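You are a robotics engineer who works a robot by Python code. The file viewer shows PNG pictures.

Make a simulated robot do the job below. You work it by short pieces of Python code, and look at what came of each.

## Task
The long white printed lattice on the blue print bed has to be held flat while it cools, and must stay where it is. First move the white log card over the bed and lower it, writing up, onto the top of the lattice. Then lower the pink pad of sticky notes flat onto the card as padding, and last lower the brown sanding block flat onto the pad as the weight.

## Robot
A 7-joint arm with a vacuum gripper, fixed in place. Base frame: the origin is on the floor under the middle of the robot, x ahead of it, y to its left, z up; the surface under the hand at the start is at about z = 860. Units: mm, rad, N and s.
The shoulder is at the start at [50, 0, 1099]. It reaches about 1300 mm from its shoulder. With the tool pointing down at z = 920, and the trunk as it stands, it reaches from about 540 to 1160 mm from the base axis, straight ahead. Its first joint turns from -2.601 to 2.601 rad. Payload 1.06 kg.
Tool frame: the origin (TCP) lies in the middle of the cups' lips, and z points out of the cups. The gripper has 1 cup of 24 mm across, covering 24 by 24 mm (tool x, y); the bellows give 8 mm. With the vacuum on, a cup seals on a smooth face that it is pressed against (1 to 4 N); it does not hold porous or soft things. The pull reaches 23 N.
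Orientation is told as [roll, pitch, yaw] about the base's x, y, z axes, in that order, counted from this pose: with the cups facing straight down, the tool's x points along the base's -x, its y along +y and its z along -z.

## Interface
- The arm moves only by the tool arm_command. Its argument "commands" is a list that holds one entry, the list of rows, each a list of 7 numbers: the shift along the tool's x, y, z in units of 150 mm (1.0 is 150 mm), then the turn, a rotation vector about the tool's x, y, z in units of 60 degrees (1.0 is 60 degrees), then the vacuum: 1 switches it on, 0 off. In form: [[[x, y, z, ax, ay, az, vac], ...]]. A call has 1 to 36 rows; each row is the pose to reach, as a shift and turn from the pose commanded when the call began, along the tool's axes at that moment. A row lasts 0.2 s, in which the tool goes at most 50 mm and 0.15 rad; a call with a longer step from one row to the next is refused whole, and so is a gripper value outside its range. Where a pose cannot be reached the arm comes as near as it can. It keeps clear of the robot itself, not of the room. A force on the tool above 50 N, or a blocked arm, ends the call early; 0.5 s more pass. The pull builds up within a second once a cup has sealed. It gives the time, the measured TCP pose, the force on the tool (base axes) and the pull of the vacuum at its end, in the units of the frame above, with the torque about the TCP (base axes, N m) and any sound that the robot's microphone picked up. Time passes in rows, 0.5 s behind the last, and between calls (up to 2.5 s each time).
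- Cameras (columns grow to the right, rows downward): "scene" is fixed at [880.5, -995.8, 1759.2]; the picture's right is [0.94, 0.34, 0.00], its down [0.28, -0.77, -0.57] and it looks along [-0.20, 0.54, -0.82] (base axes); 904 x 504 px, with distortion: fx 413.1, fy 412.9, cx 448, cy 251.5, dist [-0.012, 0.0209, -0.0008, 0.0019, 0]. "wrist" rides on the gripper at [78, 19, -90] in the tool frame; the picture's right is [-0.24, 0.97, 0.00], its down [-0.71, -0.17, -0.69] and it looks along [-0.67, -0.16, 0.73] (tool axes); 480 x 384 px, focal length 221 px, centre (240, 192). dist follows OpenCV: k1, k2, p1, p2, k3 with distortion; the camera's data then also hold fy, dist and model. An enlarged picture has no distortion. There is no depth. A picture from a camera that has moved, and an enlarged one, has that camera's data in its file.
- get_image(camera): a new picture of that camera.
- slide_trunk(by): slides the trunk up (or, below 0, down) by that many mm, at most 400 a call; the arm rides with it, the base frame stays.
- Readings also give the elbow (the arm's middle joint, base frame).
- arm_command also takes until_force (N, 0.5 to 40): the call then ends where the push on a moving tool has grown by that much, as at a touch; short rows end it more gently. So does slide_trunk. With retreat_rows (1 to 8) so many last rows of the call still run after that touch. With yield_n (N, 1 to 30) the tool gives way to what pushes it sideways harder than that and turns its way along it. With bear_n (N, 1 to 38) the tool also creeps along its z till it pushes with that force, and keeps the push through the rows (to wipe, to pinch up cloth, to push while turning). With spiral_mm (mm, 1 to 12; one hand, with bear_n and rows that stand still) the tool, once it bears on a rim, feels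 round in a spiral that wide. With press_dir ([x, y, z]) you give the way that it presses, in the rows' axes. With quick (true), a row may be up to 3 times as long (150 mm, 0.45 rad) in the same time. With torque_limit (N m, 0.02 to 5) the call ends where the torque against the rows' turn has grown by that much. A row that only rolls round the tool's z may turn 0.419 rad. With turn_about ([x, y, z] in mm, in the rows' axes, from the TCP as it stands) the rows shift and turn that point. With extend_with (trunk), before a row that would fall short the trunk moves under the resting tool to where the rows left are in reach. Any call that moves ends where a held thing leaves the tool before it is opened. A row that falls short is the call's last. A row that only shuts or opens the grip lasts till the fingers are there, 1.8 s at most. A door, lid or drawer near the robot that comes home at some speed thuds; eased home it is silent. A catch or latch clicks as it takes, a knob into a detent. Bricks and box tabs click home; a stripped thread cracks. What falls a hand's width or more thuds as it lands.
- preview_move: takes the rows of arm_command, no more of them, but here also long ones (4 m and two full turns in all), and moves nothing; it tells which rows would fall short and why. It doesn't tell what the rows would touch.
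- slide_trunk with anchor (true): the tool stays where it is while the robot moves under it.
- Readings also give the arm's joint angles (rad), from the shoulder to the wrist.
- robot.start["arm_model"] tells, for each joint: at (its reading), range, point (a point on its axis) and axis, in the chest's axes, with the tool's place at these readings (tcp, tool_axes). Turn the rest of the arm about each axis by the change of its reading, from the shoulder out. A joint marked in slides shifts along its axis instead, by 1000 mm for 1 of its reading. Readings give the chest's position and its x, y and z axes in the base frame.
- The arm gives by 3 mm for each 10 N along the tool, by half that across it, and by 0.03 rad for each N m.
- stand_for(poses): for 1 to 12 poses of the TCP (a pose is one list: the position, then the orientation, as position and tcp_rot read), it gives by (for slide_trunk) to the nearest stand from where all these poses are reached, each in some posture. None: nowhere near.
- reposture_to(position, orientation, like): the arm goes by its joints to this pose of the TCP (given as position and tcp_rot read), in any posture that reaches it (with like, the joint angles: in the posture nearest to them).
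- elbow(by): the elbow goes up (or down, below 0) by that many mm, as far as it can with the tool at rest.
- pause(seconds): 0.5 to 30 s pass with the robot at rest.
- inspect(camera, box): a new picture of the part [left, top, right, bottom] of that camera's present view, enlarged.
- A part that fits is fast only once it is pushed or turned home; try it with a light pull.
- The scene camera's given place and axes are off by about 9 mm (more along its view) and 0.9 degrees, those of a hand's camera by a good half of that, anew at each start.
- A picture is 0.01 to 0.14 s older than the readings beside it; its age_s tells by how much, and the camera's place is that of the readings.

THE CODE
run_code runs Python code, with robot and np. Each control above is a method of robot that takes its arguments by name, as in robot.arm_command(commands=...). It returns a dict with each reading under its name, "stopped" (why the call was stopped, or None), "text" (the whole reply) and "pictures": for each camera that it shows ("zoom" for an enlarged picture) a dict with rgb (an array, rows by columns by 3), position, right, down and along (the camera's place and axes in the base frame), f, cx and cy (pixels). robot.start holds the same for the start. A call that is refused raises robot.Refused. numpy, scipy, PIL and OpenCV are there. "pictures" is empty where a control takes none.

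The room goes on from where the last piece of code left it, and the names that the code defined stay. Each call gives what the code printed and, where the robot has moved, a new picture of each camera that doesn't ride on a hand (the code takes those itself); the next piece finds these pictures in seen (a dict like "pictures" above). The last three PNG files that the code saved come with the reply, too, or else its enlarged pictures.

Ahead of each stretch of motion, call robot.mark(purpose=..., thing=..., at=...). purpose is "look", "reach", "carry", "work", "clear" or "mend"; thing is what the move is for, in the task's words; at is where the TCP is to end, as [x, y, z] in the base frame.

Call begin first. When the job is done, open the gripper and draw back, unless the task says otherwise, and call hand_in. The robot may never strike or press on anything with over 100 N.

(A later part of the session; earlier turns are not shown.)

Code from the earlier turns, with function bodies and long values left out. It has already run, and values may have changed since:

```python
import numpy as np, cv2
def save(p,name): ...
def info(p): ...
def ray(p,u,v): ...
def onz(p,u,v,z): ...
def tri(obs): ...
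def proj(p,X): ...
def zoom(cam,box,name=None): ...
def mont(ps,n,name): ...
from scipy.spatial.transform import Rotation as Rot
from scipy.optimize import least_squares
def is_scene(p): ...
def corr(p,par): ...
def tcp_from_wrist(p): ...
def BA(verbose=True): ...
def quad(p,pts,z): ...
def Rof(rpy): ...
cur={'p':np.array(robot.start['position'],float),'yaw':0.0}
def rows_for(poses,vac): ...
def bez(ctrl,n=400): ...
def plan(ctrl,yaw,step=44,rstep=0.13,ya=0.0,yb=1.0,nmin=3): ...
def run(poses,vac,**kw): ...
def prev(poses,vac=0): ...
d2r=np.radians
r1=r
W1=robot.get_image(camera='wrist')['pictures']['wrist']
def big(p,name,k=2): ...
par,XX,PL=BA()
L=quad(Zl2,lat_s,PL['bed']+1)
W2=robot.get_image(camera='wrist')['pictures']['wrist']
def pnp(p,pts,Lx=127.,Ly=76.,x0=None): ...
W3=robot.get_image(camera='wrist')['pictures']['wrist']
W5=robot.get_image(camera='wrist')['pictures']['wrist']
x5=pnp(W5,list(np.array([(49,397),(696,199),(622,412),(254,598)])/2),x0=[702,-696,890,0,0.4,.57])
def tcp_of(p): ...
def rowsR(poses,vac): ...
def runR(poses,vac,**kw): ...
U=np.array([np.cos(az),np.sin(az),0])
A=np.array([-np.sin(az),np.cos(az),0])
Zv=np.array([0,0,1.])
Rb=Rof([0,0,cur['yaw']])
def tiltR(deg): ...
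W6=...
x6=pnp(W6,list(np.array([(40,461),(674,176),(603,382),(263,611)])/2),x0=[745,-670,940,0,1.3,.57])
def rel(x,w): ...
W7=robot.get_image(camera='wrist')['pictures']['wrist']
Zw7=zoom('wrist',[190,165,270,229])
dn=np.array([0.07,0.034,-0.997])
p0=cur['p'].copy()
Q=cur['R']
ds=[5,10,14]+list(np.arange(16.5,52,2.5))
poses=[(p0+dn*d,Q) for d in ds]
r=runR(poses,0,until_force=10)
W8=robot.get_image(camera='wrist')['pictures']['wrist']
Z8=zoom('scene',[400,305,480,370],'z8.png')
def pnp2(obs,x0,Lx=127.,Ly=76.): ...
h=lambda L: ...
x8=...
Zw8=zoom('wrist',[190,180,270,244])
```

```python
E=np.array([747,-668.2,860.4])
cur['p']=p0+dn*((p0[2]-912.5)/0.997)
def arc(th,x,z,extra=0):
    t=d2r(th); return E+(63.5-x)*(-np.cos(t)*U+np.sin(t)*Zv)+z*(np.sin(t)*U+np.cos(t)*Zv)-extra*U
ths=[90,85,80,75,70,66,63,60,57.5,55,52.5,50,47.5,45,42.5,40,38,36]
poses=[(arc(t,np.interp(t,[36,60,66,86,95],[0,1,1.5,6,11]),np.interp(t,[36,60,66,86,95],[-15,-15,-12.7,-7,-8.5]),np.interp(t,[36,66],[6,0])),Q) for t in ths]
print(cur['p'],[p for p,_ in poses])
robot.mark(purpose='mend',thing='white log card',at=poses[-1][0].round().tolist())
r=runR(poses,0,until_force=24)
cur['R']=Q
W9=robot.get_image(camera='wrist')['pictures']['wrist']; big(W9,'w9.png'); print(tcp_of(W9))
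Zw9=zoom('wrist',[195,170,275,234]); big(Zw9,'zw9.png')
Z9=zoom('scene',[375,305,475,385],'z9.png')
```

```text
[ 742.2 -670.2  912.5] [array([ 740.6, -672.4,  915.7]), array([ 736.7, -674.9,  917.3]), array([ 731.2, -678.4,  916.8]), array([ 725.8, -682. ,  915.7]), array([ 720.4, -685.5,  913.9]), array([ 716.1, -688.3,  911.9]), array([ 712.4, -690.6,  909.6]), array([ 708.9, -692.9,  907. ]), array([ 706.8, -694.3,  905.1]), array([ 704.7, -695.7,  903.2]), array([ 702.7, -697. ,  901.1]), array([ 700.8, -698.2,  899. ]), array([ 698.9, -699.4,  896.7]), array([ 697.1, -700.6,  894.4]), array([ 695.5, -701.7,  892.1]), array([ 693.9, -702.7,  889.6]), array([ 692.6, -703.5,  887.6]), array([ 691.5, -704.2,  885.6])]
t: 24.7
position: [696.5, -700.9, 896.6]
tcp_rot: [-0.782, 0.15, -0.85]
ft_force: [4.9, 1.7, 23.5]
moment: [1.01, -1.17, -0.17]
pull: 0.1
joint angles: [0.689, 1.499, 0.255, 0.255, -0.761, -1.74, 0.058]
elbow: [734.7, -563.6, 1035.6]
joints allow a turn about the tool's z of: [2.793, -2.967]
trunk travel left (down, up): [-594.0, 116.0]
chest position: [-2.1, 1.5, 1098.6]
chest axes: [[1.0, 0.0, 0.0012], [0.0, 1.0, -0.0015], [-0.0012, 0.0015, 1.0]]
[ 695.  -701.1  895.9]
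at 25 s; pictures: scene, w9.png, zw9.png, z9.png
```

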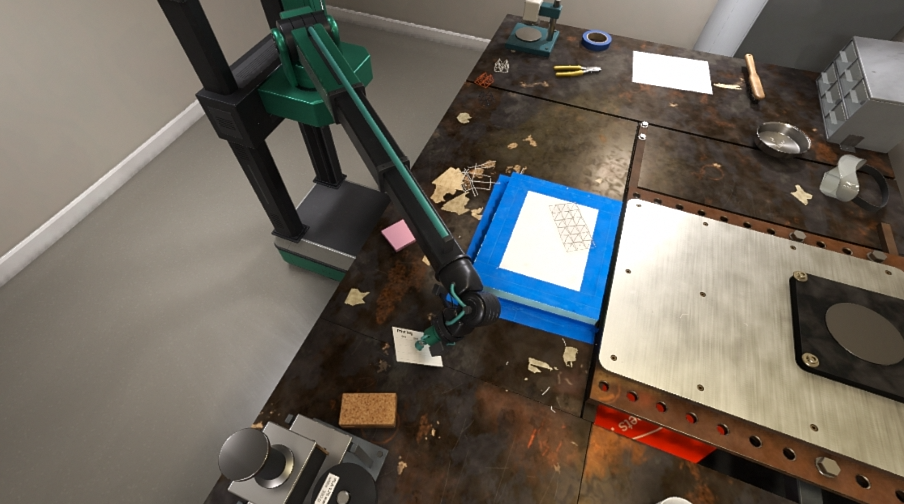

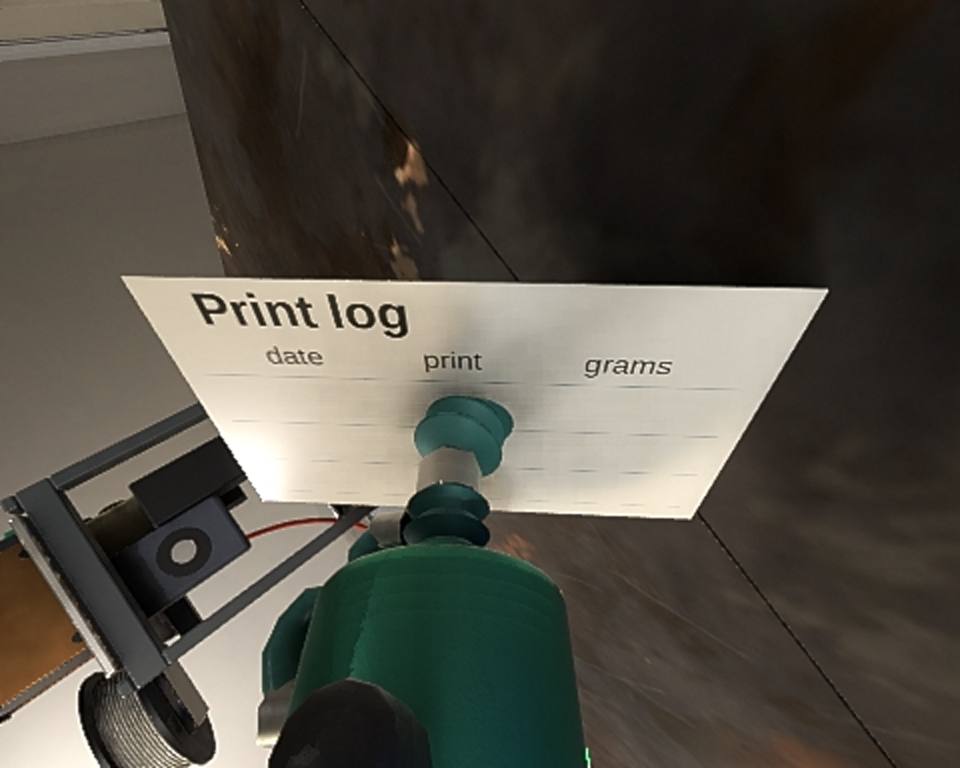

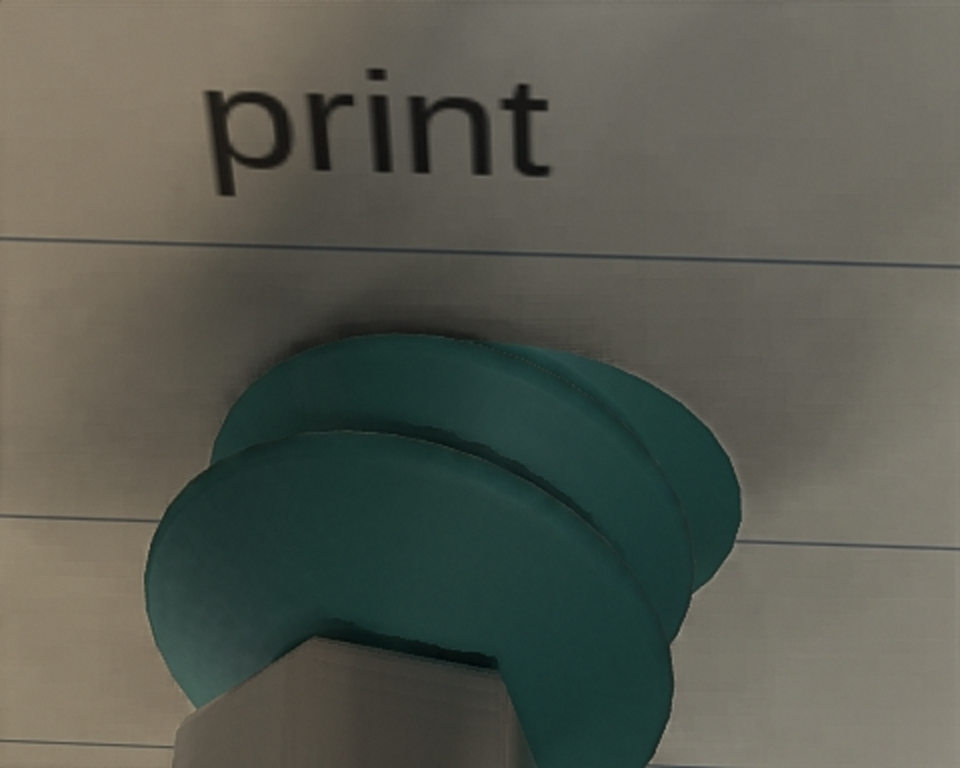

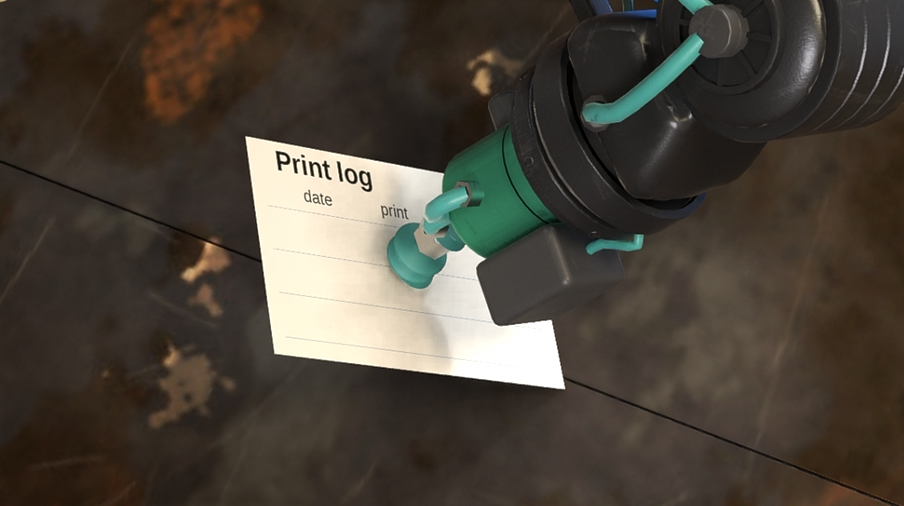

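```python
x9=pnp2([(W9,h([(121,276),(828,289),(693,519),(263,500)])),(Z9,[np.array([246,137]),None,np.array([565,389]),np.array([275,353])])],x5)
rel(x9,W9)
# card plane in the tool frame for each state (u right, v, w up), from the wrist picture only
Mc=np.array([W1['right'],W1['down'],W1['along']]).T; Rt1=Rof(r1['tcp_rot']); CT=Mc.T@Rt1
def tool_of(w): 
    M=np.array([w['right'],w['down'],w['along']]).T; return M@CT
Bas=Rb.T@np.array([U,A,Zv]).T
states={'2':(W2,[(90,308),(764,234),(663,457),(253,534)]),'3':(W3,[(61,347),(750,233),(654,453),(245,572)]),'5':(W5,[(49,397),(696,199),(622,412),(254,598)]),'6':(W6,[(40,461),(674,176),(603,382),(263,611)]),'9':(W9,[(121,276),(828,289),(693,519),(263,500)])}
import io,contextlib
for k,(w,pts) in states.items():
    with contextlib.redirect_stdout(io.StringIO()): xx=pnp2([(w,h(pts))],x6 if k=='6' else x5)
    T=tool_of(w)@Bas; Rc=Rot.from_euler('xyz',xx[3:]).as_matrix()
    print(k,'centre',T.T@(xx[:3]-tcp_of(w)),'rpy',np.degrees(Rot.from_matrix(T.T@Rc).as_euler('xyz')))
Z9b=zoom('scene',[405,333,440,355],'z9b.png')
```

```text
centre [ 705.4 -696.3  904.2] res [ 0.1  0.2  0.4 -0.4 -0.9  0.3  0.2  0.1 -0.3 -0.1  0.1 -0.  -0.3  0.1]
[[ 645.  -689.6  946.5]
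 [ 724.8 -638.9  861.6]
 [ 765.8 -702.9  862. ]
 [ 686.  -753.6  946.8]]
tcp in card frame [ -2.9   1.5 -13.7] normal [0.561, 0.363, 0.744] tool axis in card [0.106, 0.001, 0.994] angle 6.0857766264044955
2 centre [ 2.5 -1.4  8.4] rpy [ 0.2 12.  -1. ]
3 centre [ 2.9 -1.9 12.4] rpy [-0.1 18.3 -1.5]
5 centre [ 1.4 -1.8  8.1] rpy [ 2.5 30.1  0. ]
6 centre [ 0.5 -0.5  7.5] rpy [ 8.9 37.2  3.5]
9 centre [ 1.9 -1.5 13.9] rpy [-0.1 -3.6 -0.3]
at 25 s; pictures: z9b.png
```

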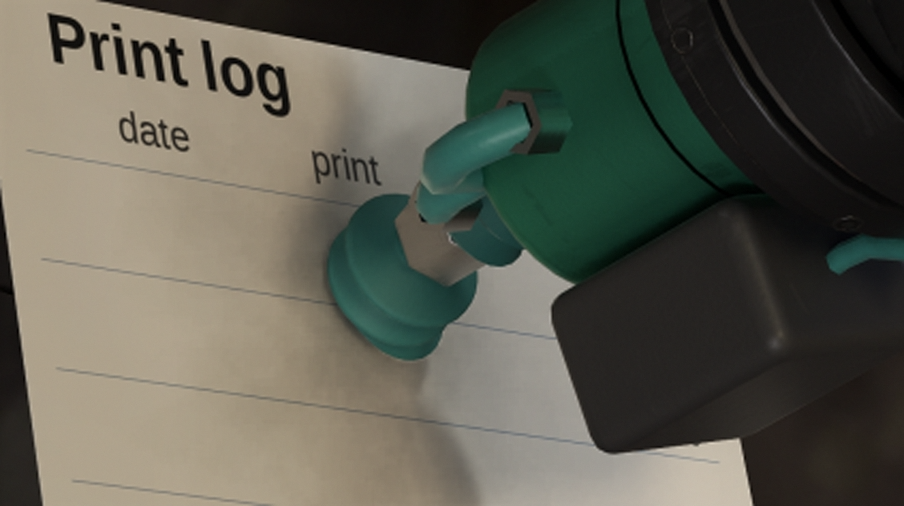

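```python
pc=cur['p'].copy()
poses=[(pc,tiltR(48+a)) for a in np.linspace(13/8,13,8)]
robot.mark(purpose='mend',thing='white log card',at=pc.round().tolist())
r=runR(poses,0,torque_limit=0.9)
W10=robot.get_image(camera='wrist')['pictures']['wrist']; big(W10,'w10.png'); print(tcp_of(W10))
Zw10=zoom('wrist',[195,160,275,224]); big(Zw10,'zw10.png')
Z10=zoom('scene',[365,305,475,395],'z10.png')
```

```text
t: 26.5
position: [692.7, -703.6, 884.6]
tcp_rot: [-1.055, 0.182, -0.892]
ft_force: [-2.1, -0.4, 2.2]
moment: [0.08, -0.1, 0.01]
pull: 0.0
joint angles: [0.663, 1.45, 0.26, 0.26, -1.012, -1.796, 0.063]
elbow: [755.8, -549.6, 992.1]
joints allow a turn about the tool's z of: [2.793, -2.967]
trunk travel left (down, up): [-594.0, 116.0]
chest position: [0.0, -0.0, 1098.4]
chest axes: [[1.0, 0.0, 0.0003], [0.0, 1.0, -0.0001], [-0.0003, 0.0001, 1.0]]
[ 691.4 -705.5  884.8]
at 27 s; pictures: scene, w10.png, zw10.png, z10.png
```

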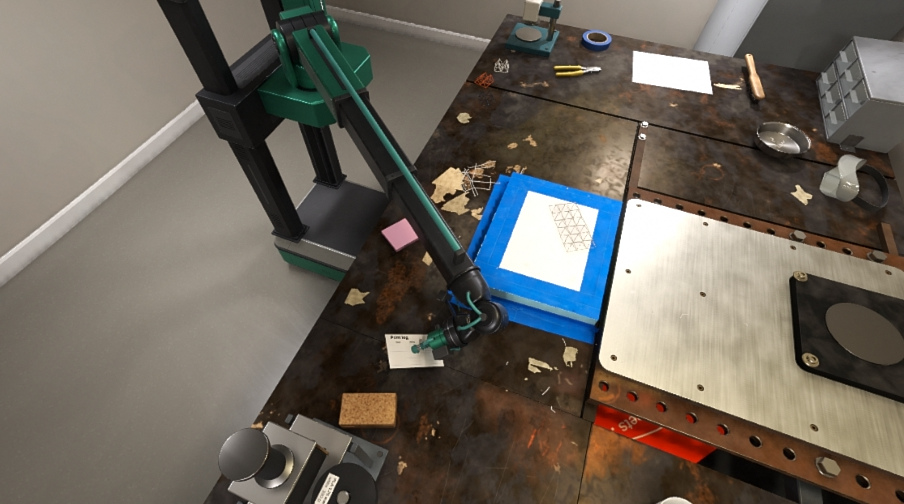

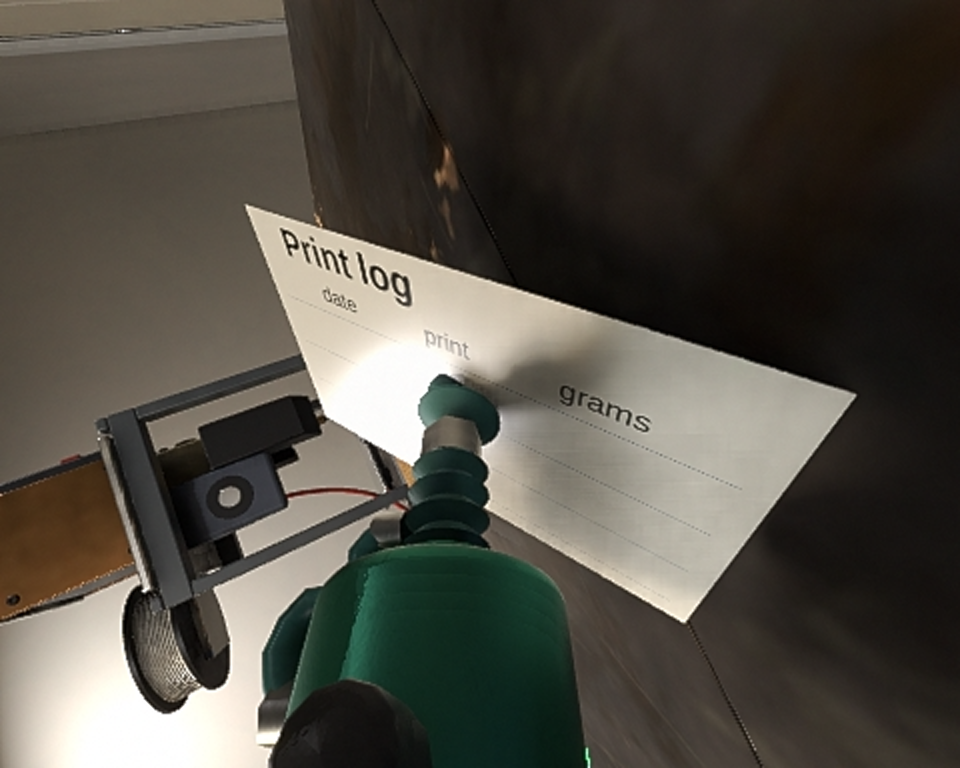

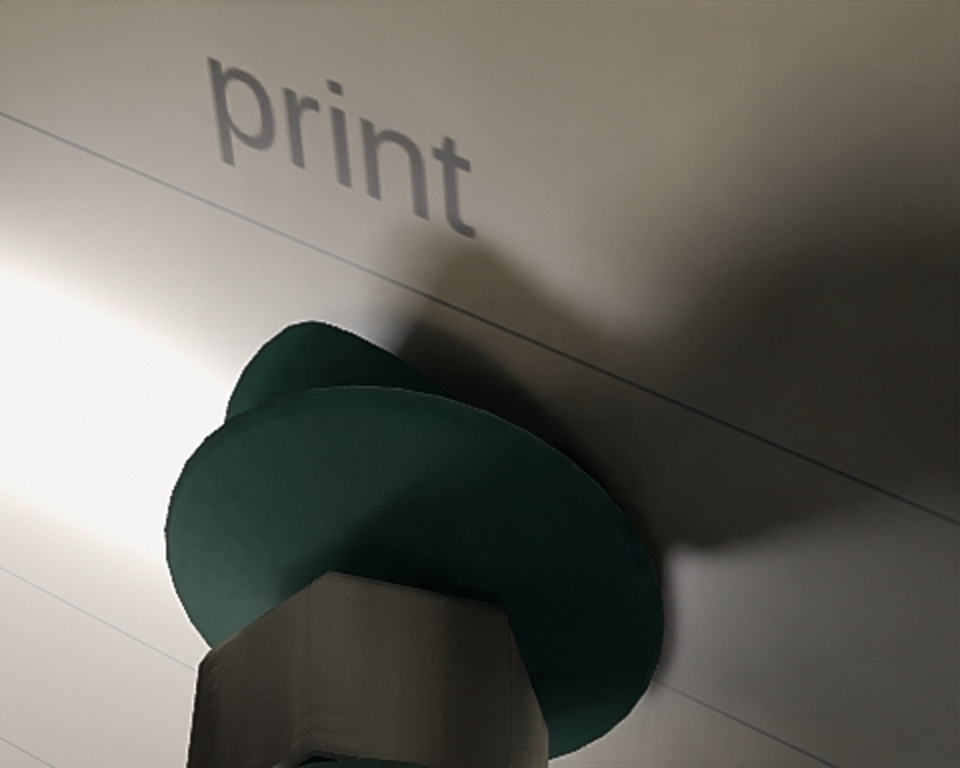

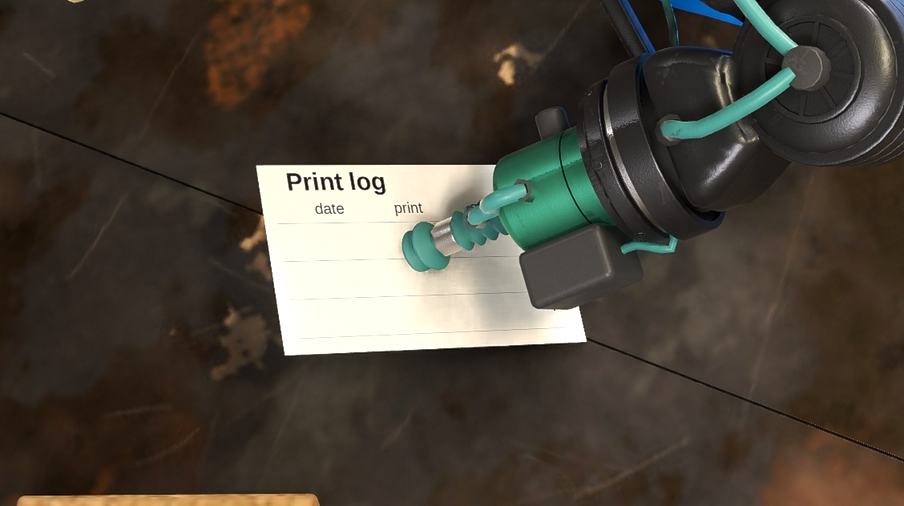

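```python
x10=pnp2([(W10,h([(245,204),(857,395),(685,623),(326,417)])),(Z10,[np.array([256,165]),None,np.array([587,342]),np.array([285,356])])],x5)
rel(x10,W10)
Rc=Rot.from_euler('xyz',x10[3:]); E=Rc.apply([63.5,0,0])+x10[:3]; E[2]=860.4; print(E)
seq=[(31,-4,-7.5),(38,-3,-6.5),(47,-2,-5.5),(56,-2,-5),(61,-6,-5),(62,-13,-5),(62,-21,-5),(62,-29,-5),(62,-35,-5),(62,-38,-5)]
Q=cur['R']; poses=[(arc(*s),Q) for s in seq]; print([p for p,_ in poses])
robot.mark(purpose='mend',thing='white log card',at=poses[-1][0].round().tolist())
r=runR(poses,0)
W11=robot.get_image(camera='wrist')['pictures']['wrist']; big(W11,'w11.png'); print(tcp_of(W11))
Z11=zoom('scene',[365,295,475,385],'z11.png')
```

```text
centre [ 699.5 -701.7  889.1] res [-0.   0.4  0.1 -0.1 -0.2  0.1 -0.1 -0.4 -0.   0.2  0.   0.3 -0.1  0.1]
[[ 631.2 -701.6  917.6]
 [ 725.4 -638.6  860.4]
 [ 767.8 -701.7  860.6]
 [ 673.5 -764.7  917.8]]
tcp in card frame [-5.9  1.3 -7.8] normal [0.372, 0.253, 0.893] tool axis in card [0.563, -0.015, 0.826] angle 34.27157357116661
[ 746.6 -670.1  860.4]
[array([ 694.9, -703.7,  888.7]), array([ 699.3, -700.8,  896.2]), array([ 705.8, -696.6,  904.6]), array([ 712.4, -692.3,  911.9]), array([ 714.7, -690.9,  918.8]), array([ 712.8, -692.1,  925.6]), array([ 709.6, -694.1,  932.7]), array([ 706.5, -696.2,  939.7]), array([ 704.1, -697.7,  945. ]), array([ 703. , -698.5,  947.7])]
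t: 28.9
position: [703.0, -698.6, 948.8]
tcp_rot: [-1.056, 0.181, -0.889]
ft_force: [-0.8, 0.1, -0.3]
moment: [-0.03, -0.02, -0.01]
pull: 0.1
joint angles: [0.651, 1.511, 0.26, 0.26, -1.025, -1.838, 0.016]
elbow: [764.1, -545.0, 1047.2]
joints allow a turn about the tool's z of: [2.967, 0.0]
trunk travel left (down, up): [-594.0, 116.0]
chest position: [0.3, -0.2, 1098.4]
chest axes: [[1.0, 0.0, 0.0], [0.0, 1.0, 0.0001], [0.0, -0.0001, 1.0]]
[ 703.  -699.6  946.7]
at 29 s; pictures: scene, w11.png, z11.png
```

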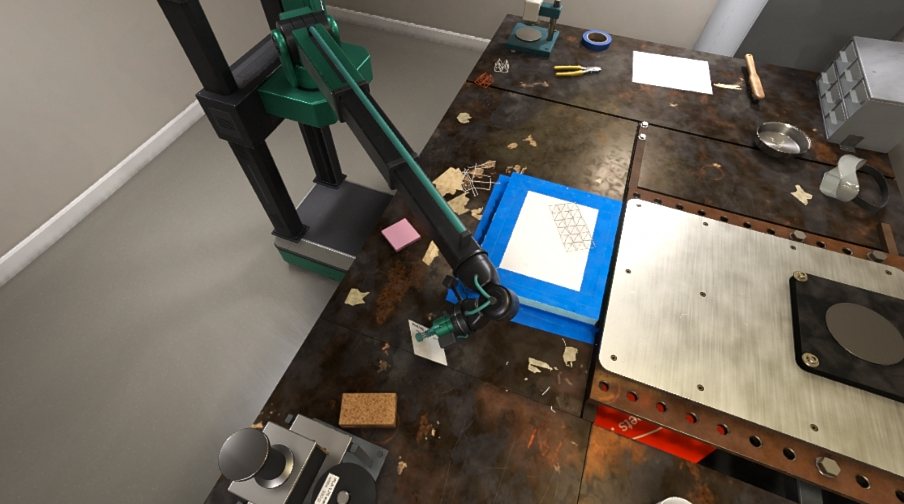

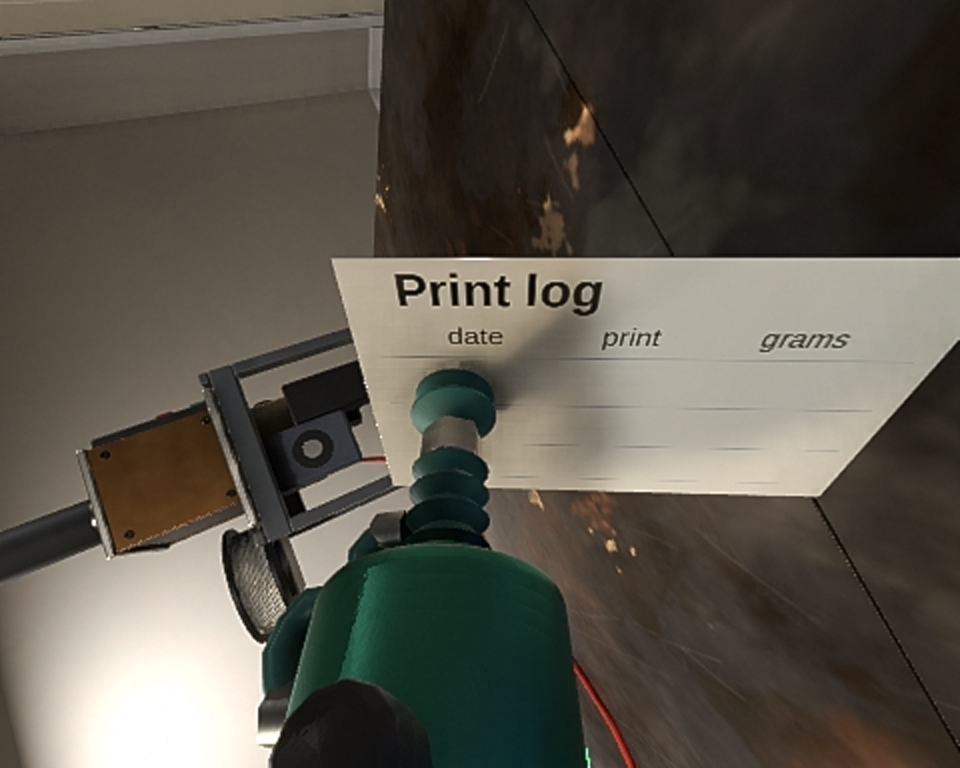

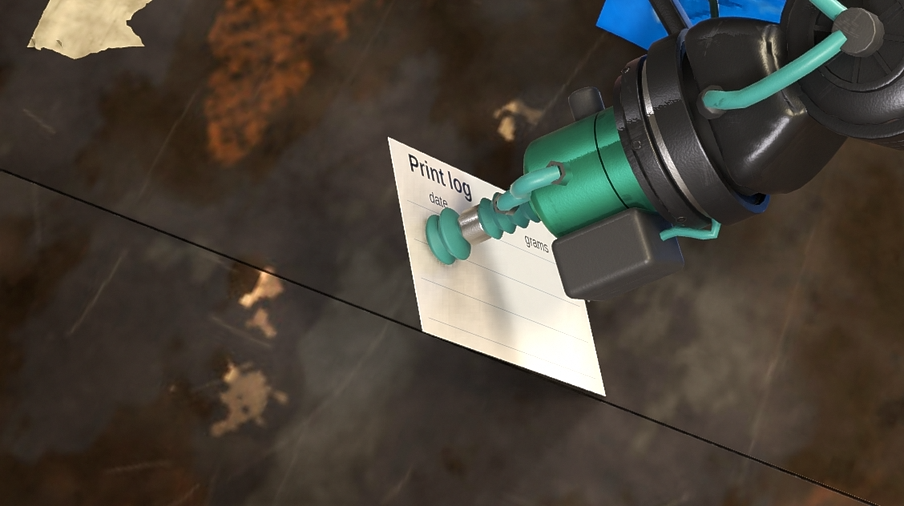

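```python
seq=[(60,-40),(55,-44),(48,-49),(41,-54),(35,-59),(31,-65),(29,-72),(28,-80),(28,-87),(28,-91)]
poses=[(arc(t,x,-5),tiltR(t-1)) for t,x in seq]; print([p for p,_ in poses])
robot.mark(purpose='mend',thing='white log card',at=poses[-1][0].round().tolist())
r=runR(poses,0)
W12=robot.get_image(camera='wrist')['pictures']['wrist']; big(W12,'w12.png'); print(tcp_of(W12))
Z12=zoom('scene',[355,295,475,395],'z12.png')
```

```text
[array([ 699.6, -700.7,  947.5]), array([ 691.5, -705.9,  945.6]), array([ 680.4, -713.1,  940.7]), array([ 669.5, -720.2,  933.7]), array([ 660.1, -726.3,  926.6]), array([ 652.1, -731.5,  922.3]), array([ 645.2, -736. ,  921.7]), array([ 638.4, -740.4,  923.4]), array([ 633.2, -743.8,  926.6]), array([ 630.2, -745.7,  928.5])]
t: 31.4
position: [631.3, -745.5, 928.2]
tcp_rot: [-0.46, 0.095, -0.808]
ft_force: [-0.3, -0.1, 0.9]
moment: [0.01, 0.0, 0.01]
pull: 0.0
joint angles: [0.819, 1.573, 0.237, 0.237, -0.464, -1.651, -0.051]
elbow: [638.6, -625.4, 1100.8]
joints allow a turn about the tool's z of: [2.967, -2.967]
trunk travel left (down, up): [-594.0, 116.0]
chest position: [0.1, -0.2, 1098.4]
chest axes: [[1.0, 0.0, 0.0002], [0.0, 1.0, 0.0001], [-0.0002, -0.0001, 1.0]]
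[ 630.  -745.3  926.9]
at 31 s; pictures: scene, w12.png, z12.png
```

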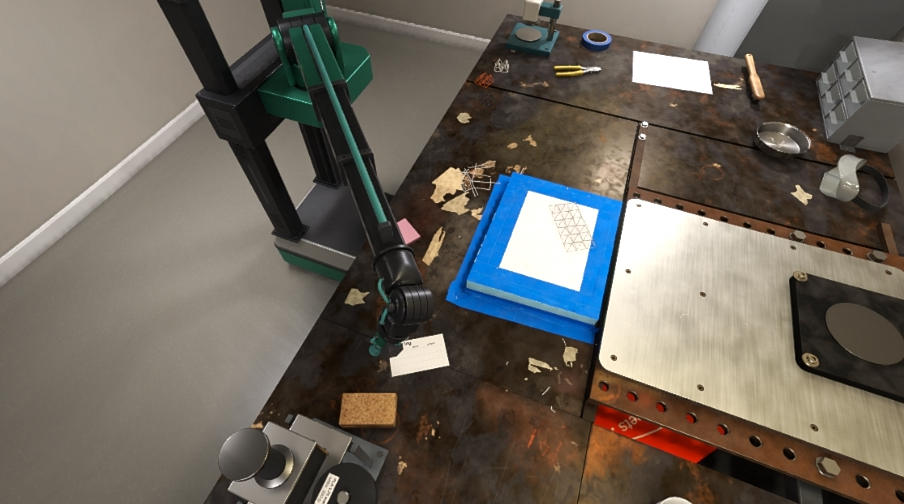

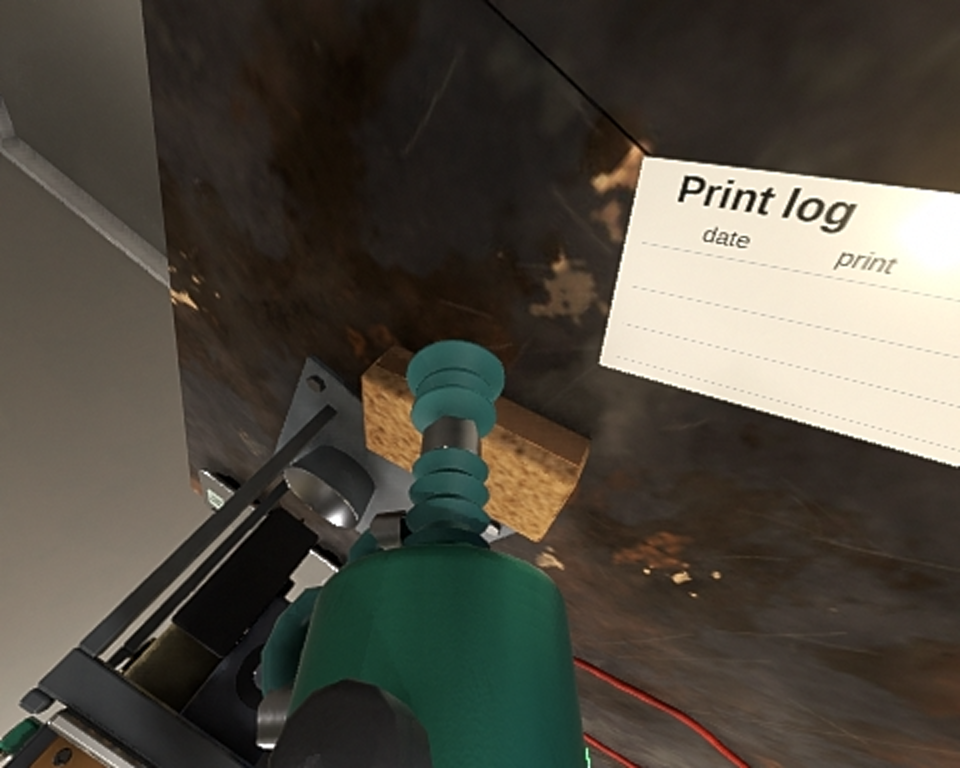

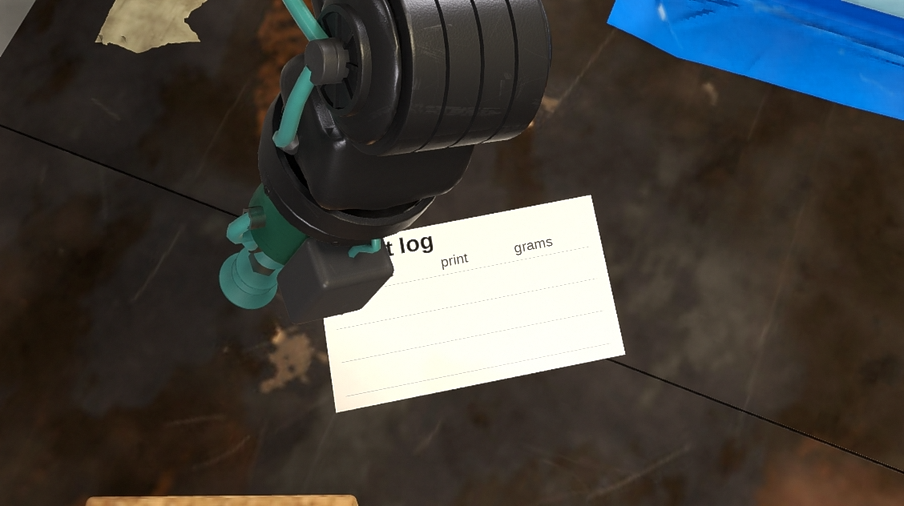

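```python
Zw12=zoom('wrist',[0,200,230,384]); Zw12b=zoom('wrist',[170,165,310,277])
q=corr(Z12,par); c1,c2,c3=[onz(q,*a,PL['table']) for a in [(591,195),(625,354),(336,412)]]
cc=(c1+c3)/2; print(cc,np.degrees(np.arctan2(*(c2-c3)[1::-1])))
def planR(ctrl,Rt,step=44,rstep=0.13,ya=0.0,yb=1.0,nmin=3):
    c=bez([cur['p']]+list(ctrl)); s=np.r_[0,np.cumsum(np.linalg.norm(np.diff(c,axis=0),axis=1))]
    rv=Rot.from_matrix(Rt@cur['R'].T).as_rotvec()
    for n in range(nmin,37):
        t=(np.arange(n)+.5)/n; v=np.minimum(1,np.minimum(t,1-t)/0.28); v=np.sin(v*np.pi/2)**1.5; f=np.cumsum(v)/v.sum()
        ps=np.array([np.interp(f*s[-1],s,c[:,k]) for k in range(3)]).T
        g=np.clip(((np.arange(n)+1)/n-ya)/(yb-ya),0,1); g=g*g*(3-2*g)
        if np.linalg.norm(np.diff(np.vstack([cur['p'],ps]),axis=0),axis=1).max()<=step and np.diff(np.r_[0,g]).max()*np.linalg.norm(rv)<=rstep: break
    return [(p,Rot.from_rotvec(rv*a).as_matrix()@cur['R']) for p,a in zip(ps,g)]
robot.mark(purpose='reach',thing='white log card',at=[round(cc[0]),round(cc[1]),857])
r=runR(planR([[cc[0],cc[1],925],[cc[0],cc[1],870]],Rb,step=25,yb=0.85),0)
r=runR([([cc[0],cc[1],z],Rb) for z in (867,864,862,860.5,859,857.5,856,854.5,853)],0,until_force=3.0); cur['R']=Rb
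W13=robot.get_image(camera='wrist')['pictures']['wrist']; big(W13,'w13.png'); print(tcp_of(W13))
Zw13=zoom('wrist',[188,155,268,219]); big(Zw13,'zw13.png')
```

```text
[ 703.5 -697.1  860.4] 32.929799047897404
t: 33.0
position: [703.8, -697.7, 868.7]
tcp_rot: [0.004, 0.001, -0.785]
ft_force: [0.3, -0.5, -0.2]
moment: [0.01, 0.02, -0.02]
pull: 0.0
joint angles: [0.819, 1.532, 0.237, 0.237, 0.003, -1.532, -0.031]
elbow: [634.5, -625.6, 1068.3]
joints allow a turn about the tool's z of: [2.967, -2.967]
trunk travel left (down, up): [-594.0, 116.0]
chest position: [0.3, -0.3, 1098.4]
chest axes: [[1.0, 0.0, 0.0], [0.0, 1.0, 0.0002], [0.0, -0.0002, 1.0]]
t: 35.3
position: [702.9, -698.3, 856.7]
tcp_rot: [0.004, 0.001, -0.785]
ft_force: [0.6, -0.3, 2.4]
moment: [-0.01, 0.0, 0.02]
pull: 0.0
joint angles: [0.819, 1.518, 0.239, 0.239, 0.003, -1.52, -0.033]
elbow: [635.3, -624.5, 1051.2]
joints allow a turn about the tool's z of: [2.967, -2.967]
trunk travel left (down, up): [-594.0, 116.0]
chest position: [0.2, -0.0, 1098.4]
chest axes: [[1.0, 0.0, 0.0001], [0.0, 1.0, -0.0001], [-0.0001, 0.0001, 1.0]]
stopped in row 9: the force on the tool changed by as much as was asked; the commanded pose now lies on the row's line, as far along as the tool got
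[ 704.  -697.6  857.1]
at 35 s; pictures: scene, w13.png, zw13.png
```

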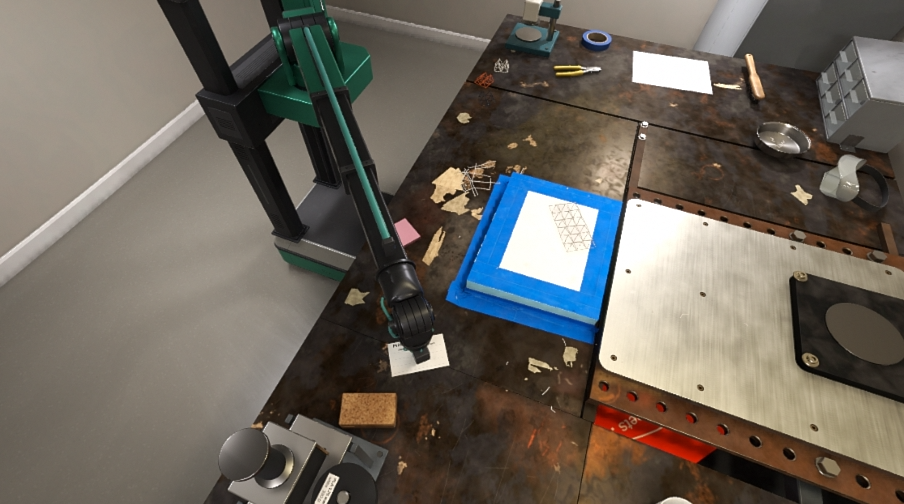

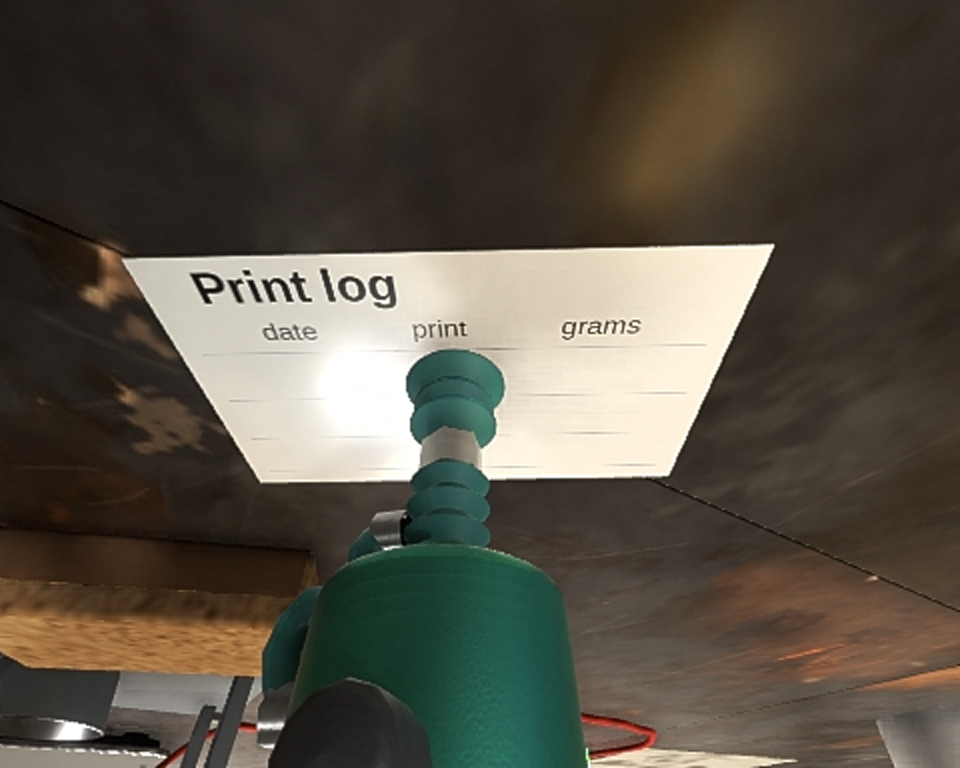

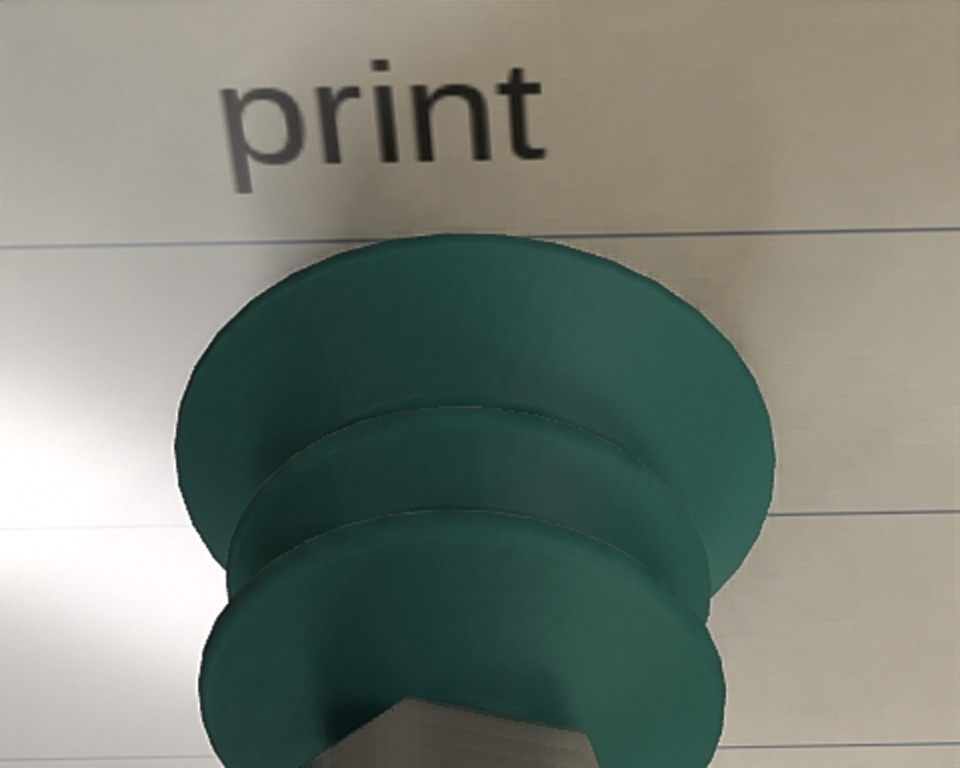

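```python
cur['p']=np.array([cc[0],cc[1],856.8])
robot.mark(purpose='reach',thing='white log card',at=cur['p'].round().tolist())
r=runR([(cur['p'],Rb)]*3,1)
W14=robot.get_image(camera='wrist')['pictures']['wrist']; big(W14,'w14.png'); print(tcp_of(W14))
```

```text
t: 36.4
position: [702.9, -698.3, 856.4]
tcp_rot: [0.004, 0.001, -0.785]
ft_force: [0.9, 0.2, 2.2]
mean force: [0.4, -0.38, 2.3]
moment: [0.05, 0.01, 0.02]
pull: 7.8
joint angles: [0.819, 1.518, 0.239, 0.239, 0.003, -1.52, -0.033]
elbow: [635.3, -624.5, 1051.2]
joints allow a turn about the tool's z of: [2.967, -2.967]
trunk travel left (down, up): [-594.0, 116.0]
chest position: [0.2, -0.0, 1098.4]
chest axes: [[1.0, 0.0, 0.0001], [0.0, 1.0, -0.0001], [-0.0001, 0.0001, 1.0]]
[ 703.9 -697.6  856.8]
at 36 s; pictures: scene, w14.png
```

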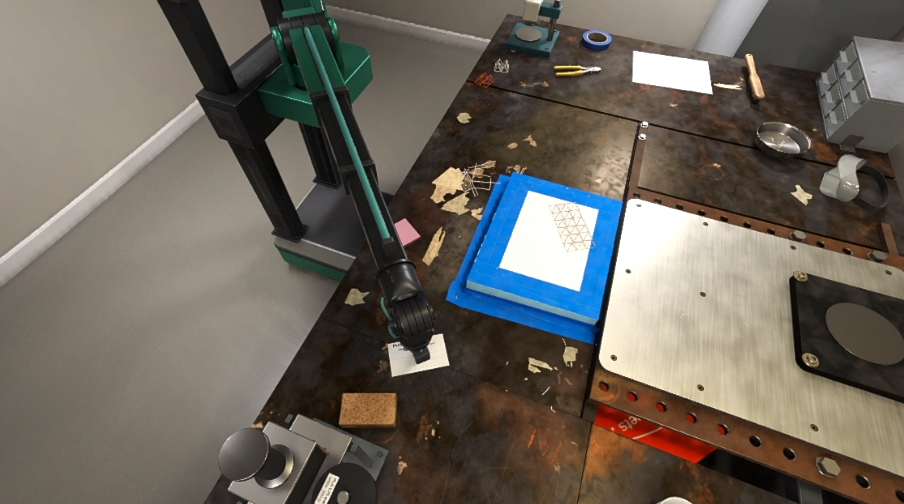

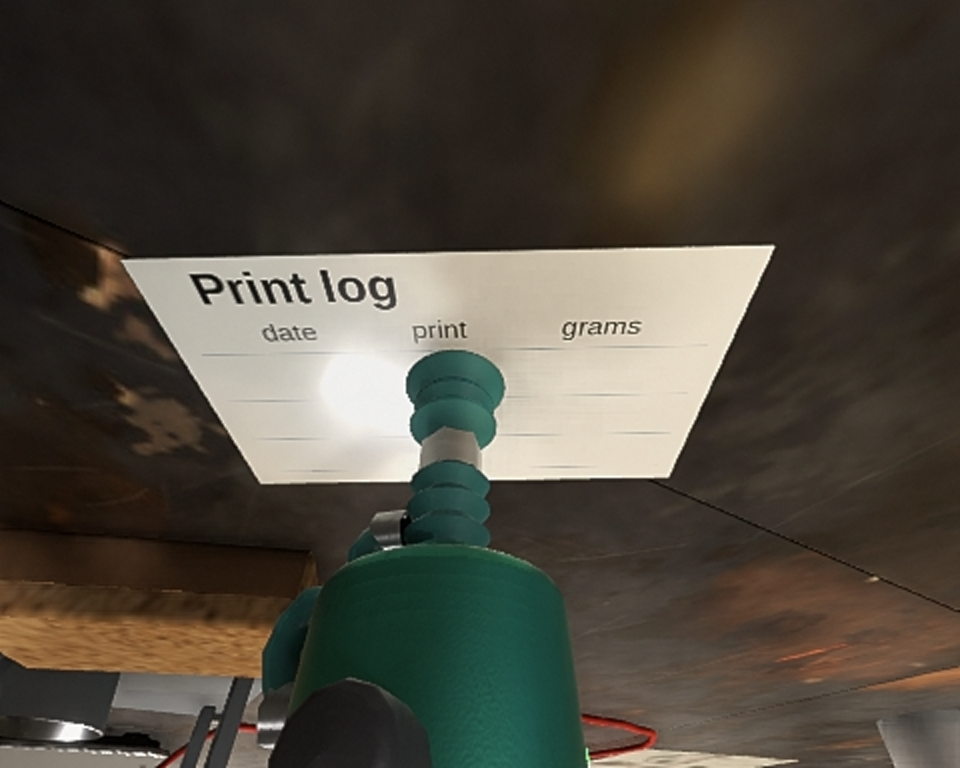

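```python
Rl=Rof([0,0,d2r(42.4)])
robot.mark(purpose='carry',thing='white log card',at=[945,-252,927])
path=planR([[cc[0],cc[1],1040],[915,-310,1055],[945,-252.5,1003]],Rl,step=42,ya=0.15,yb=0.95); print(len(path))
r=runR(path,1)
W15=robot.get_image(camera='wrist')['pictures']['wrist']; big(W15,'w15.png'); print(tcp_of(W15))
print([proj(corr(W15,par),a) for a in L])
Zw15a=zoom('wrist',[110,20,240,124]); Zw15b=zoom('wrist',[230,20,360,124]); big(Zw15a,'zw15a.png'); big(Zw15b,'zw15b.png')
```

```text
22
t: 41.1
position: [944.8, -251.4, 1002.3]
tcp_rot: [-0.001, -0.003, 0.742]
ft_force: [0.8, -0.9, 0.2]
moment: [-0.02, -0.01, 0.01]
pull: 8.5
joint angles: [0.274, 1.674, 0.227, 0.227, 0.0, -1.674, -1.016]
elbow: [849.0, -225.3, 1183.4]
joints allow a turn about the tool's z of: [4.014, -1.92]
trunk travel left (down, up): [-594.0, 116.0]
chest position: [0.2, -0.1, 1098.4]
chest axes: [[1.0, 0.0, 0.0001], [0.0, 1.0, 0.0], [-0.0001, 0.0, 1.0]]
[ 944.8 -250.  1002.2]
[array([335.8,  58.6]), array([314.6, 151.2]), array([152.8, 154.4]), array([118.7,  62.5])]
at 41 s; pictures: scene, w15.png, zw15a.png, zw15b.png
```

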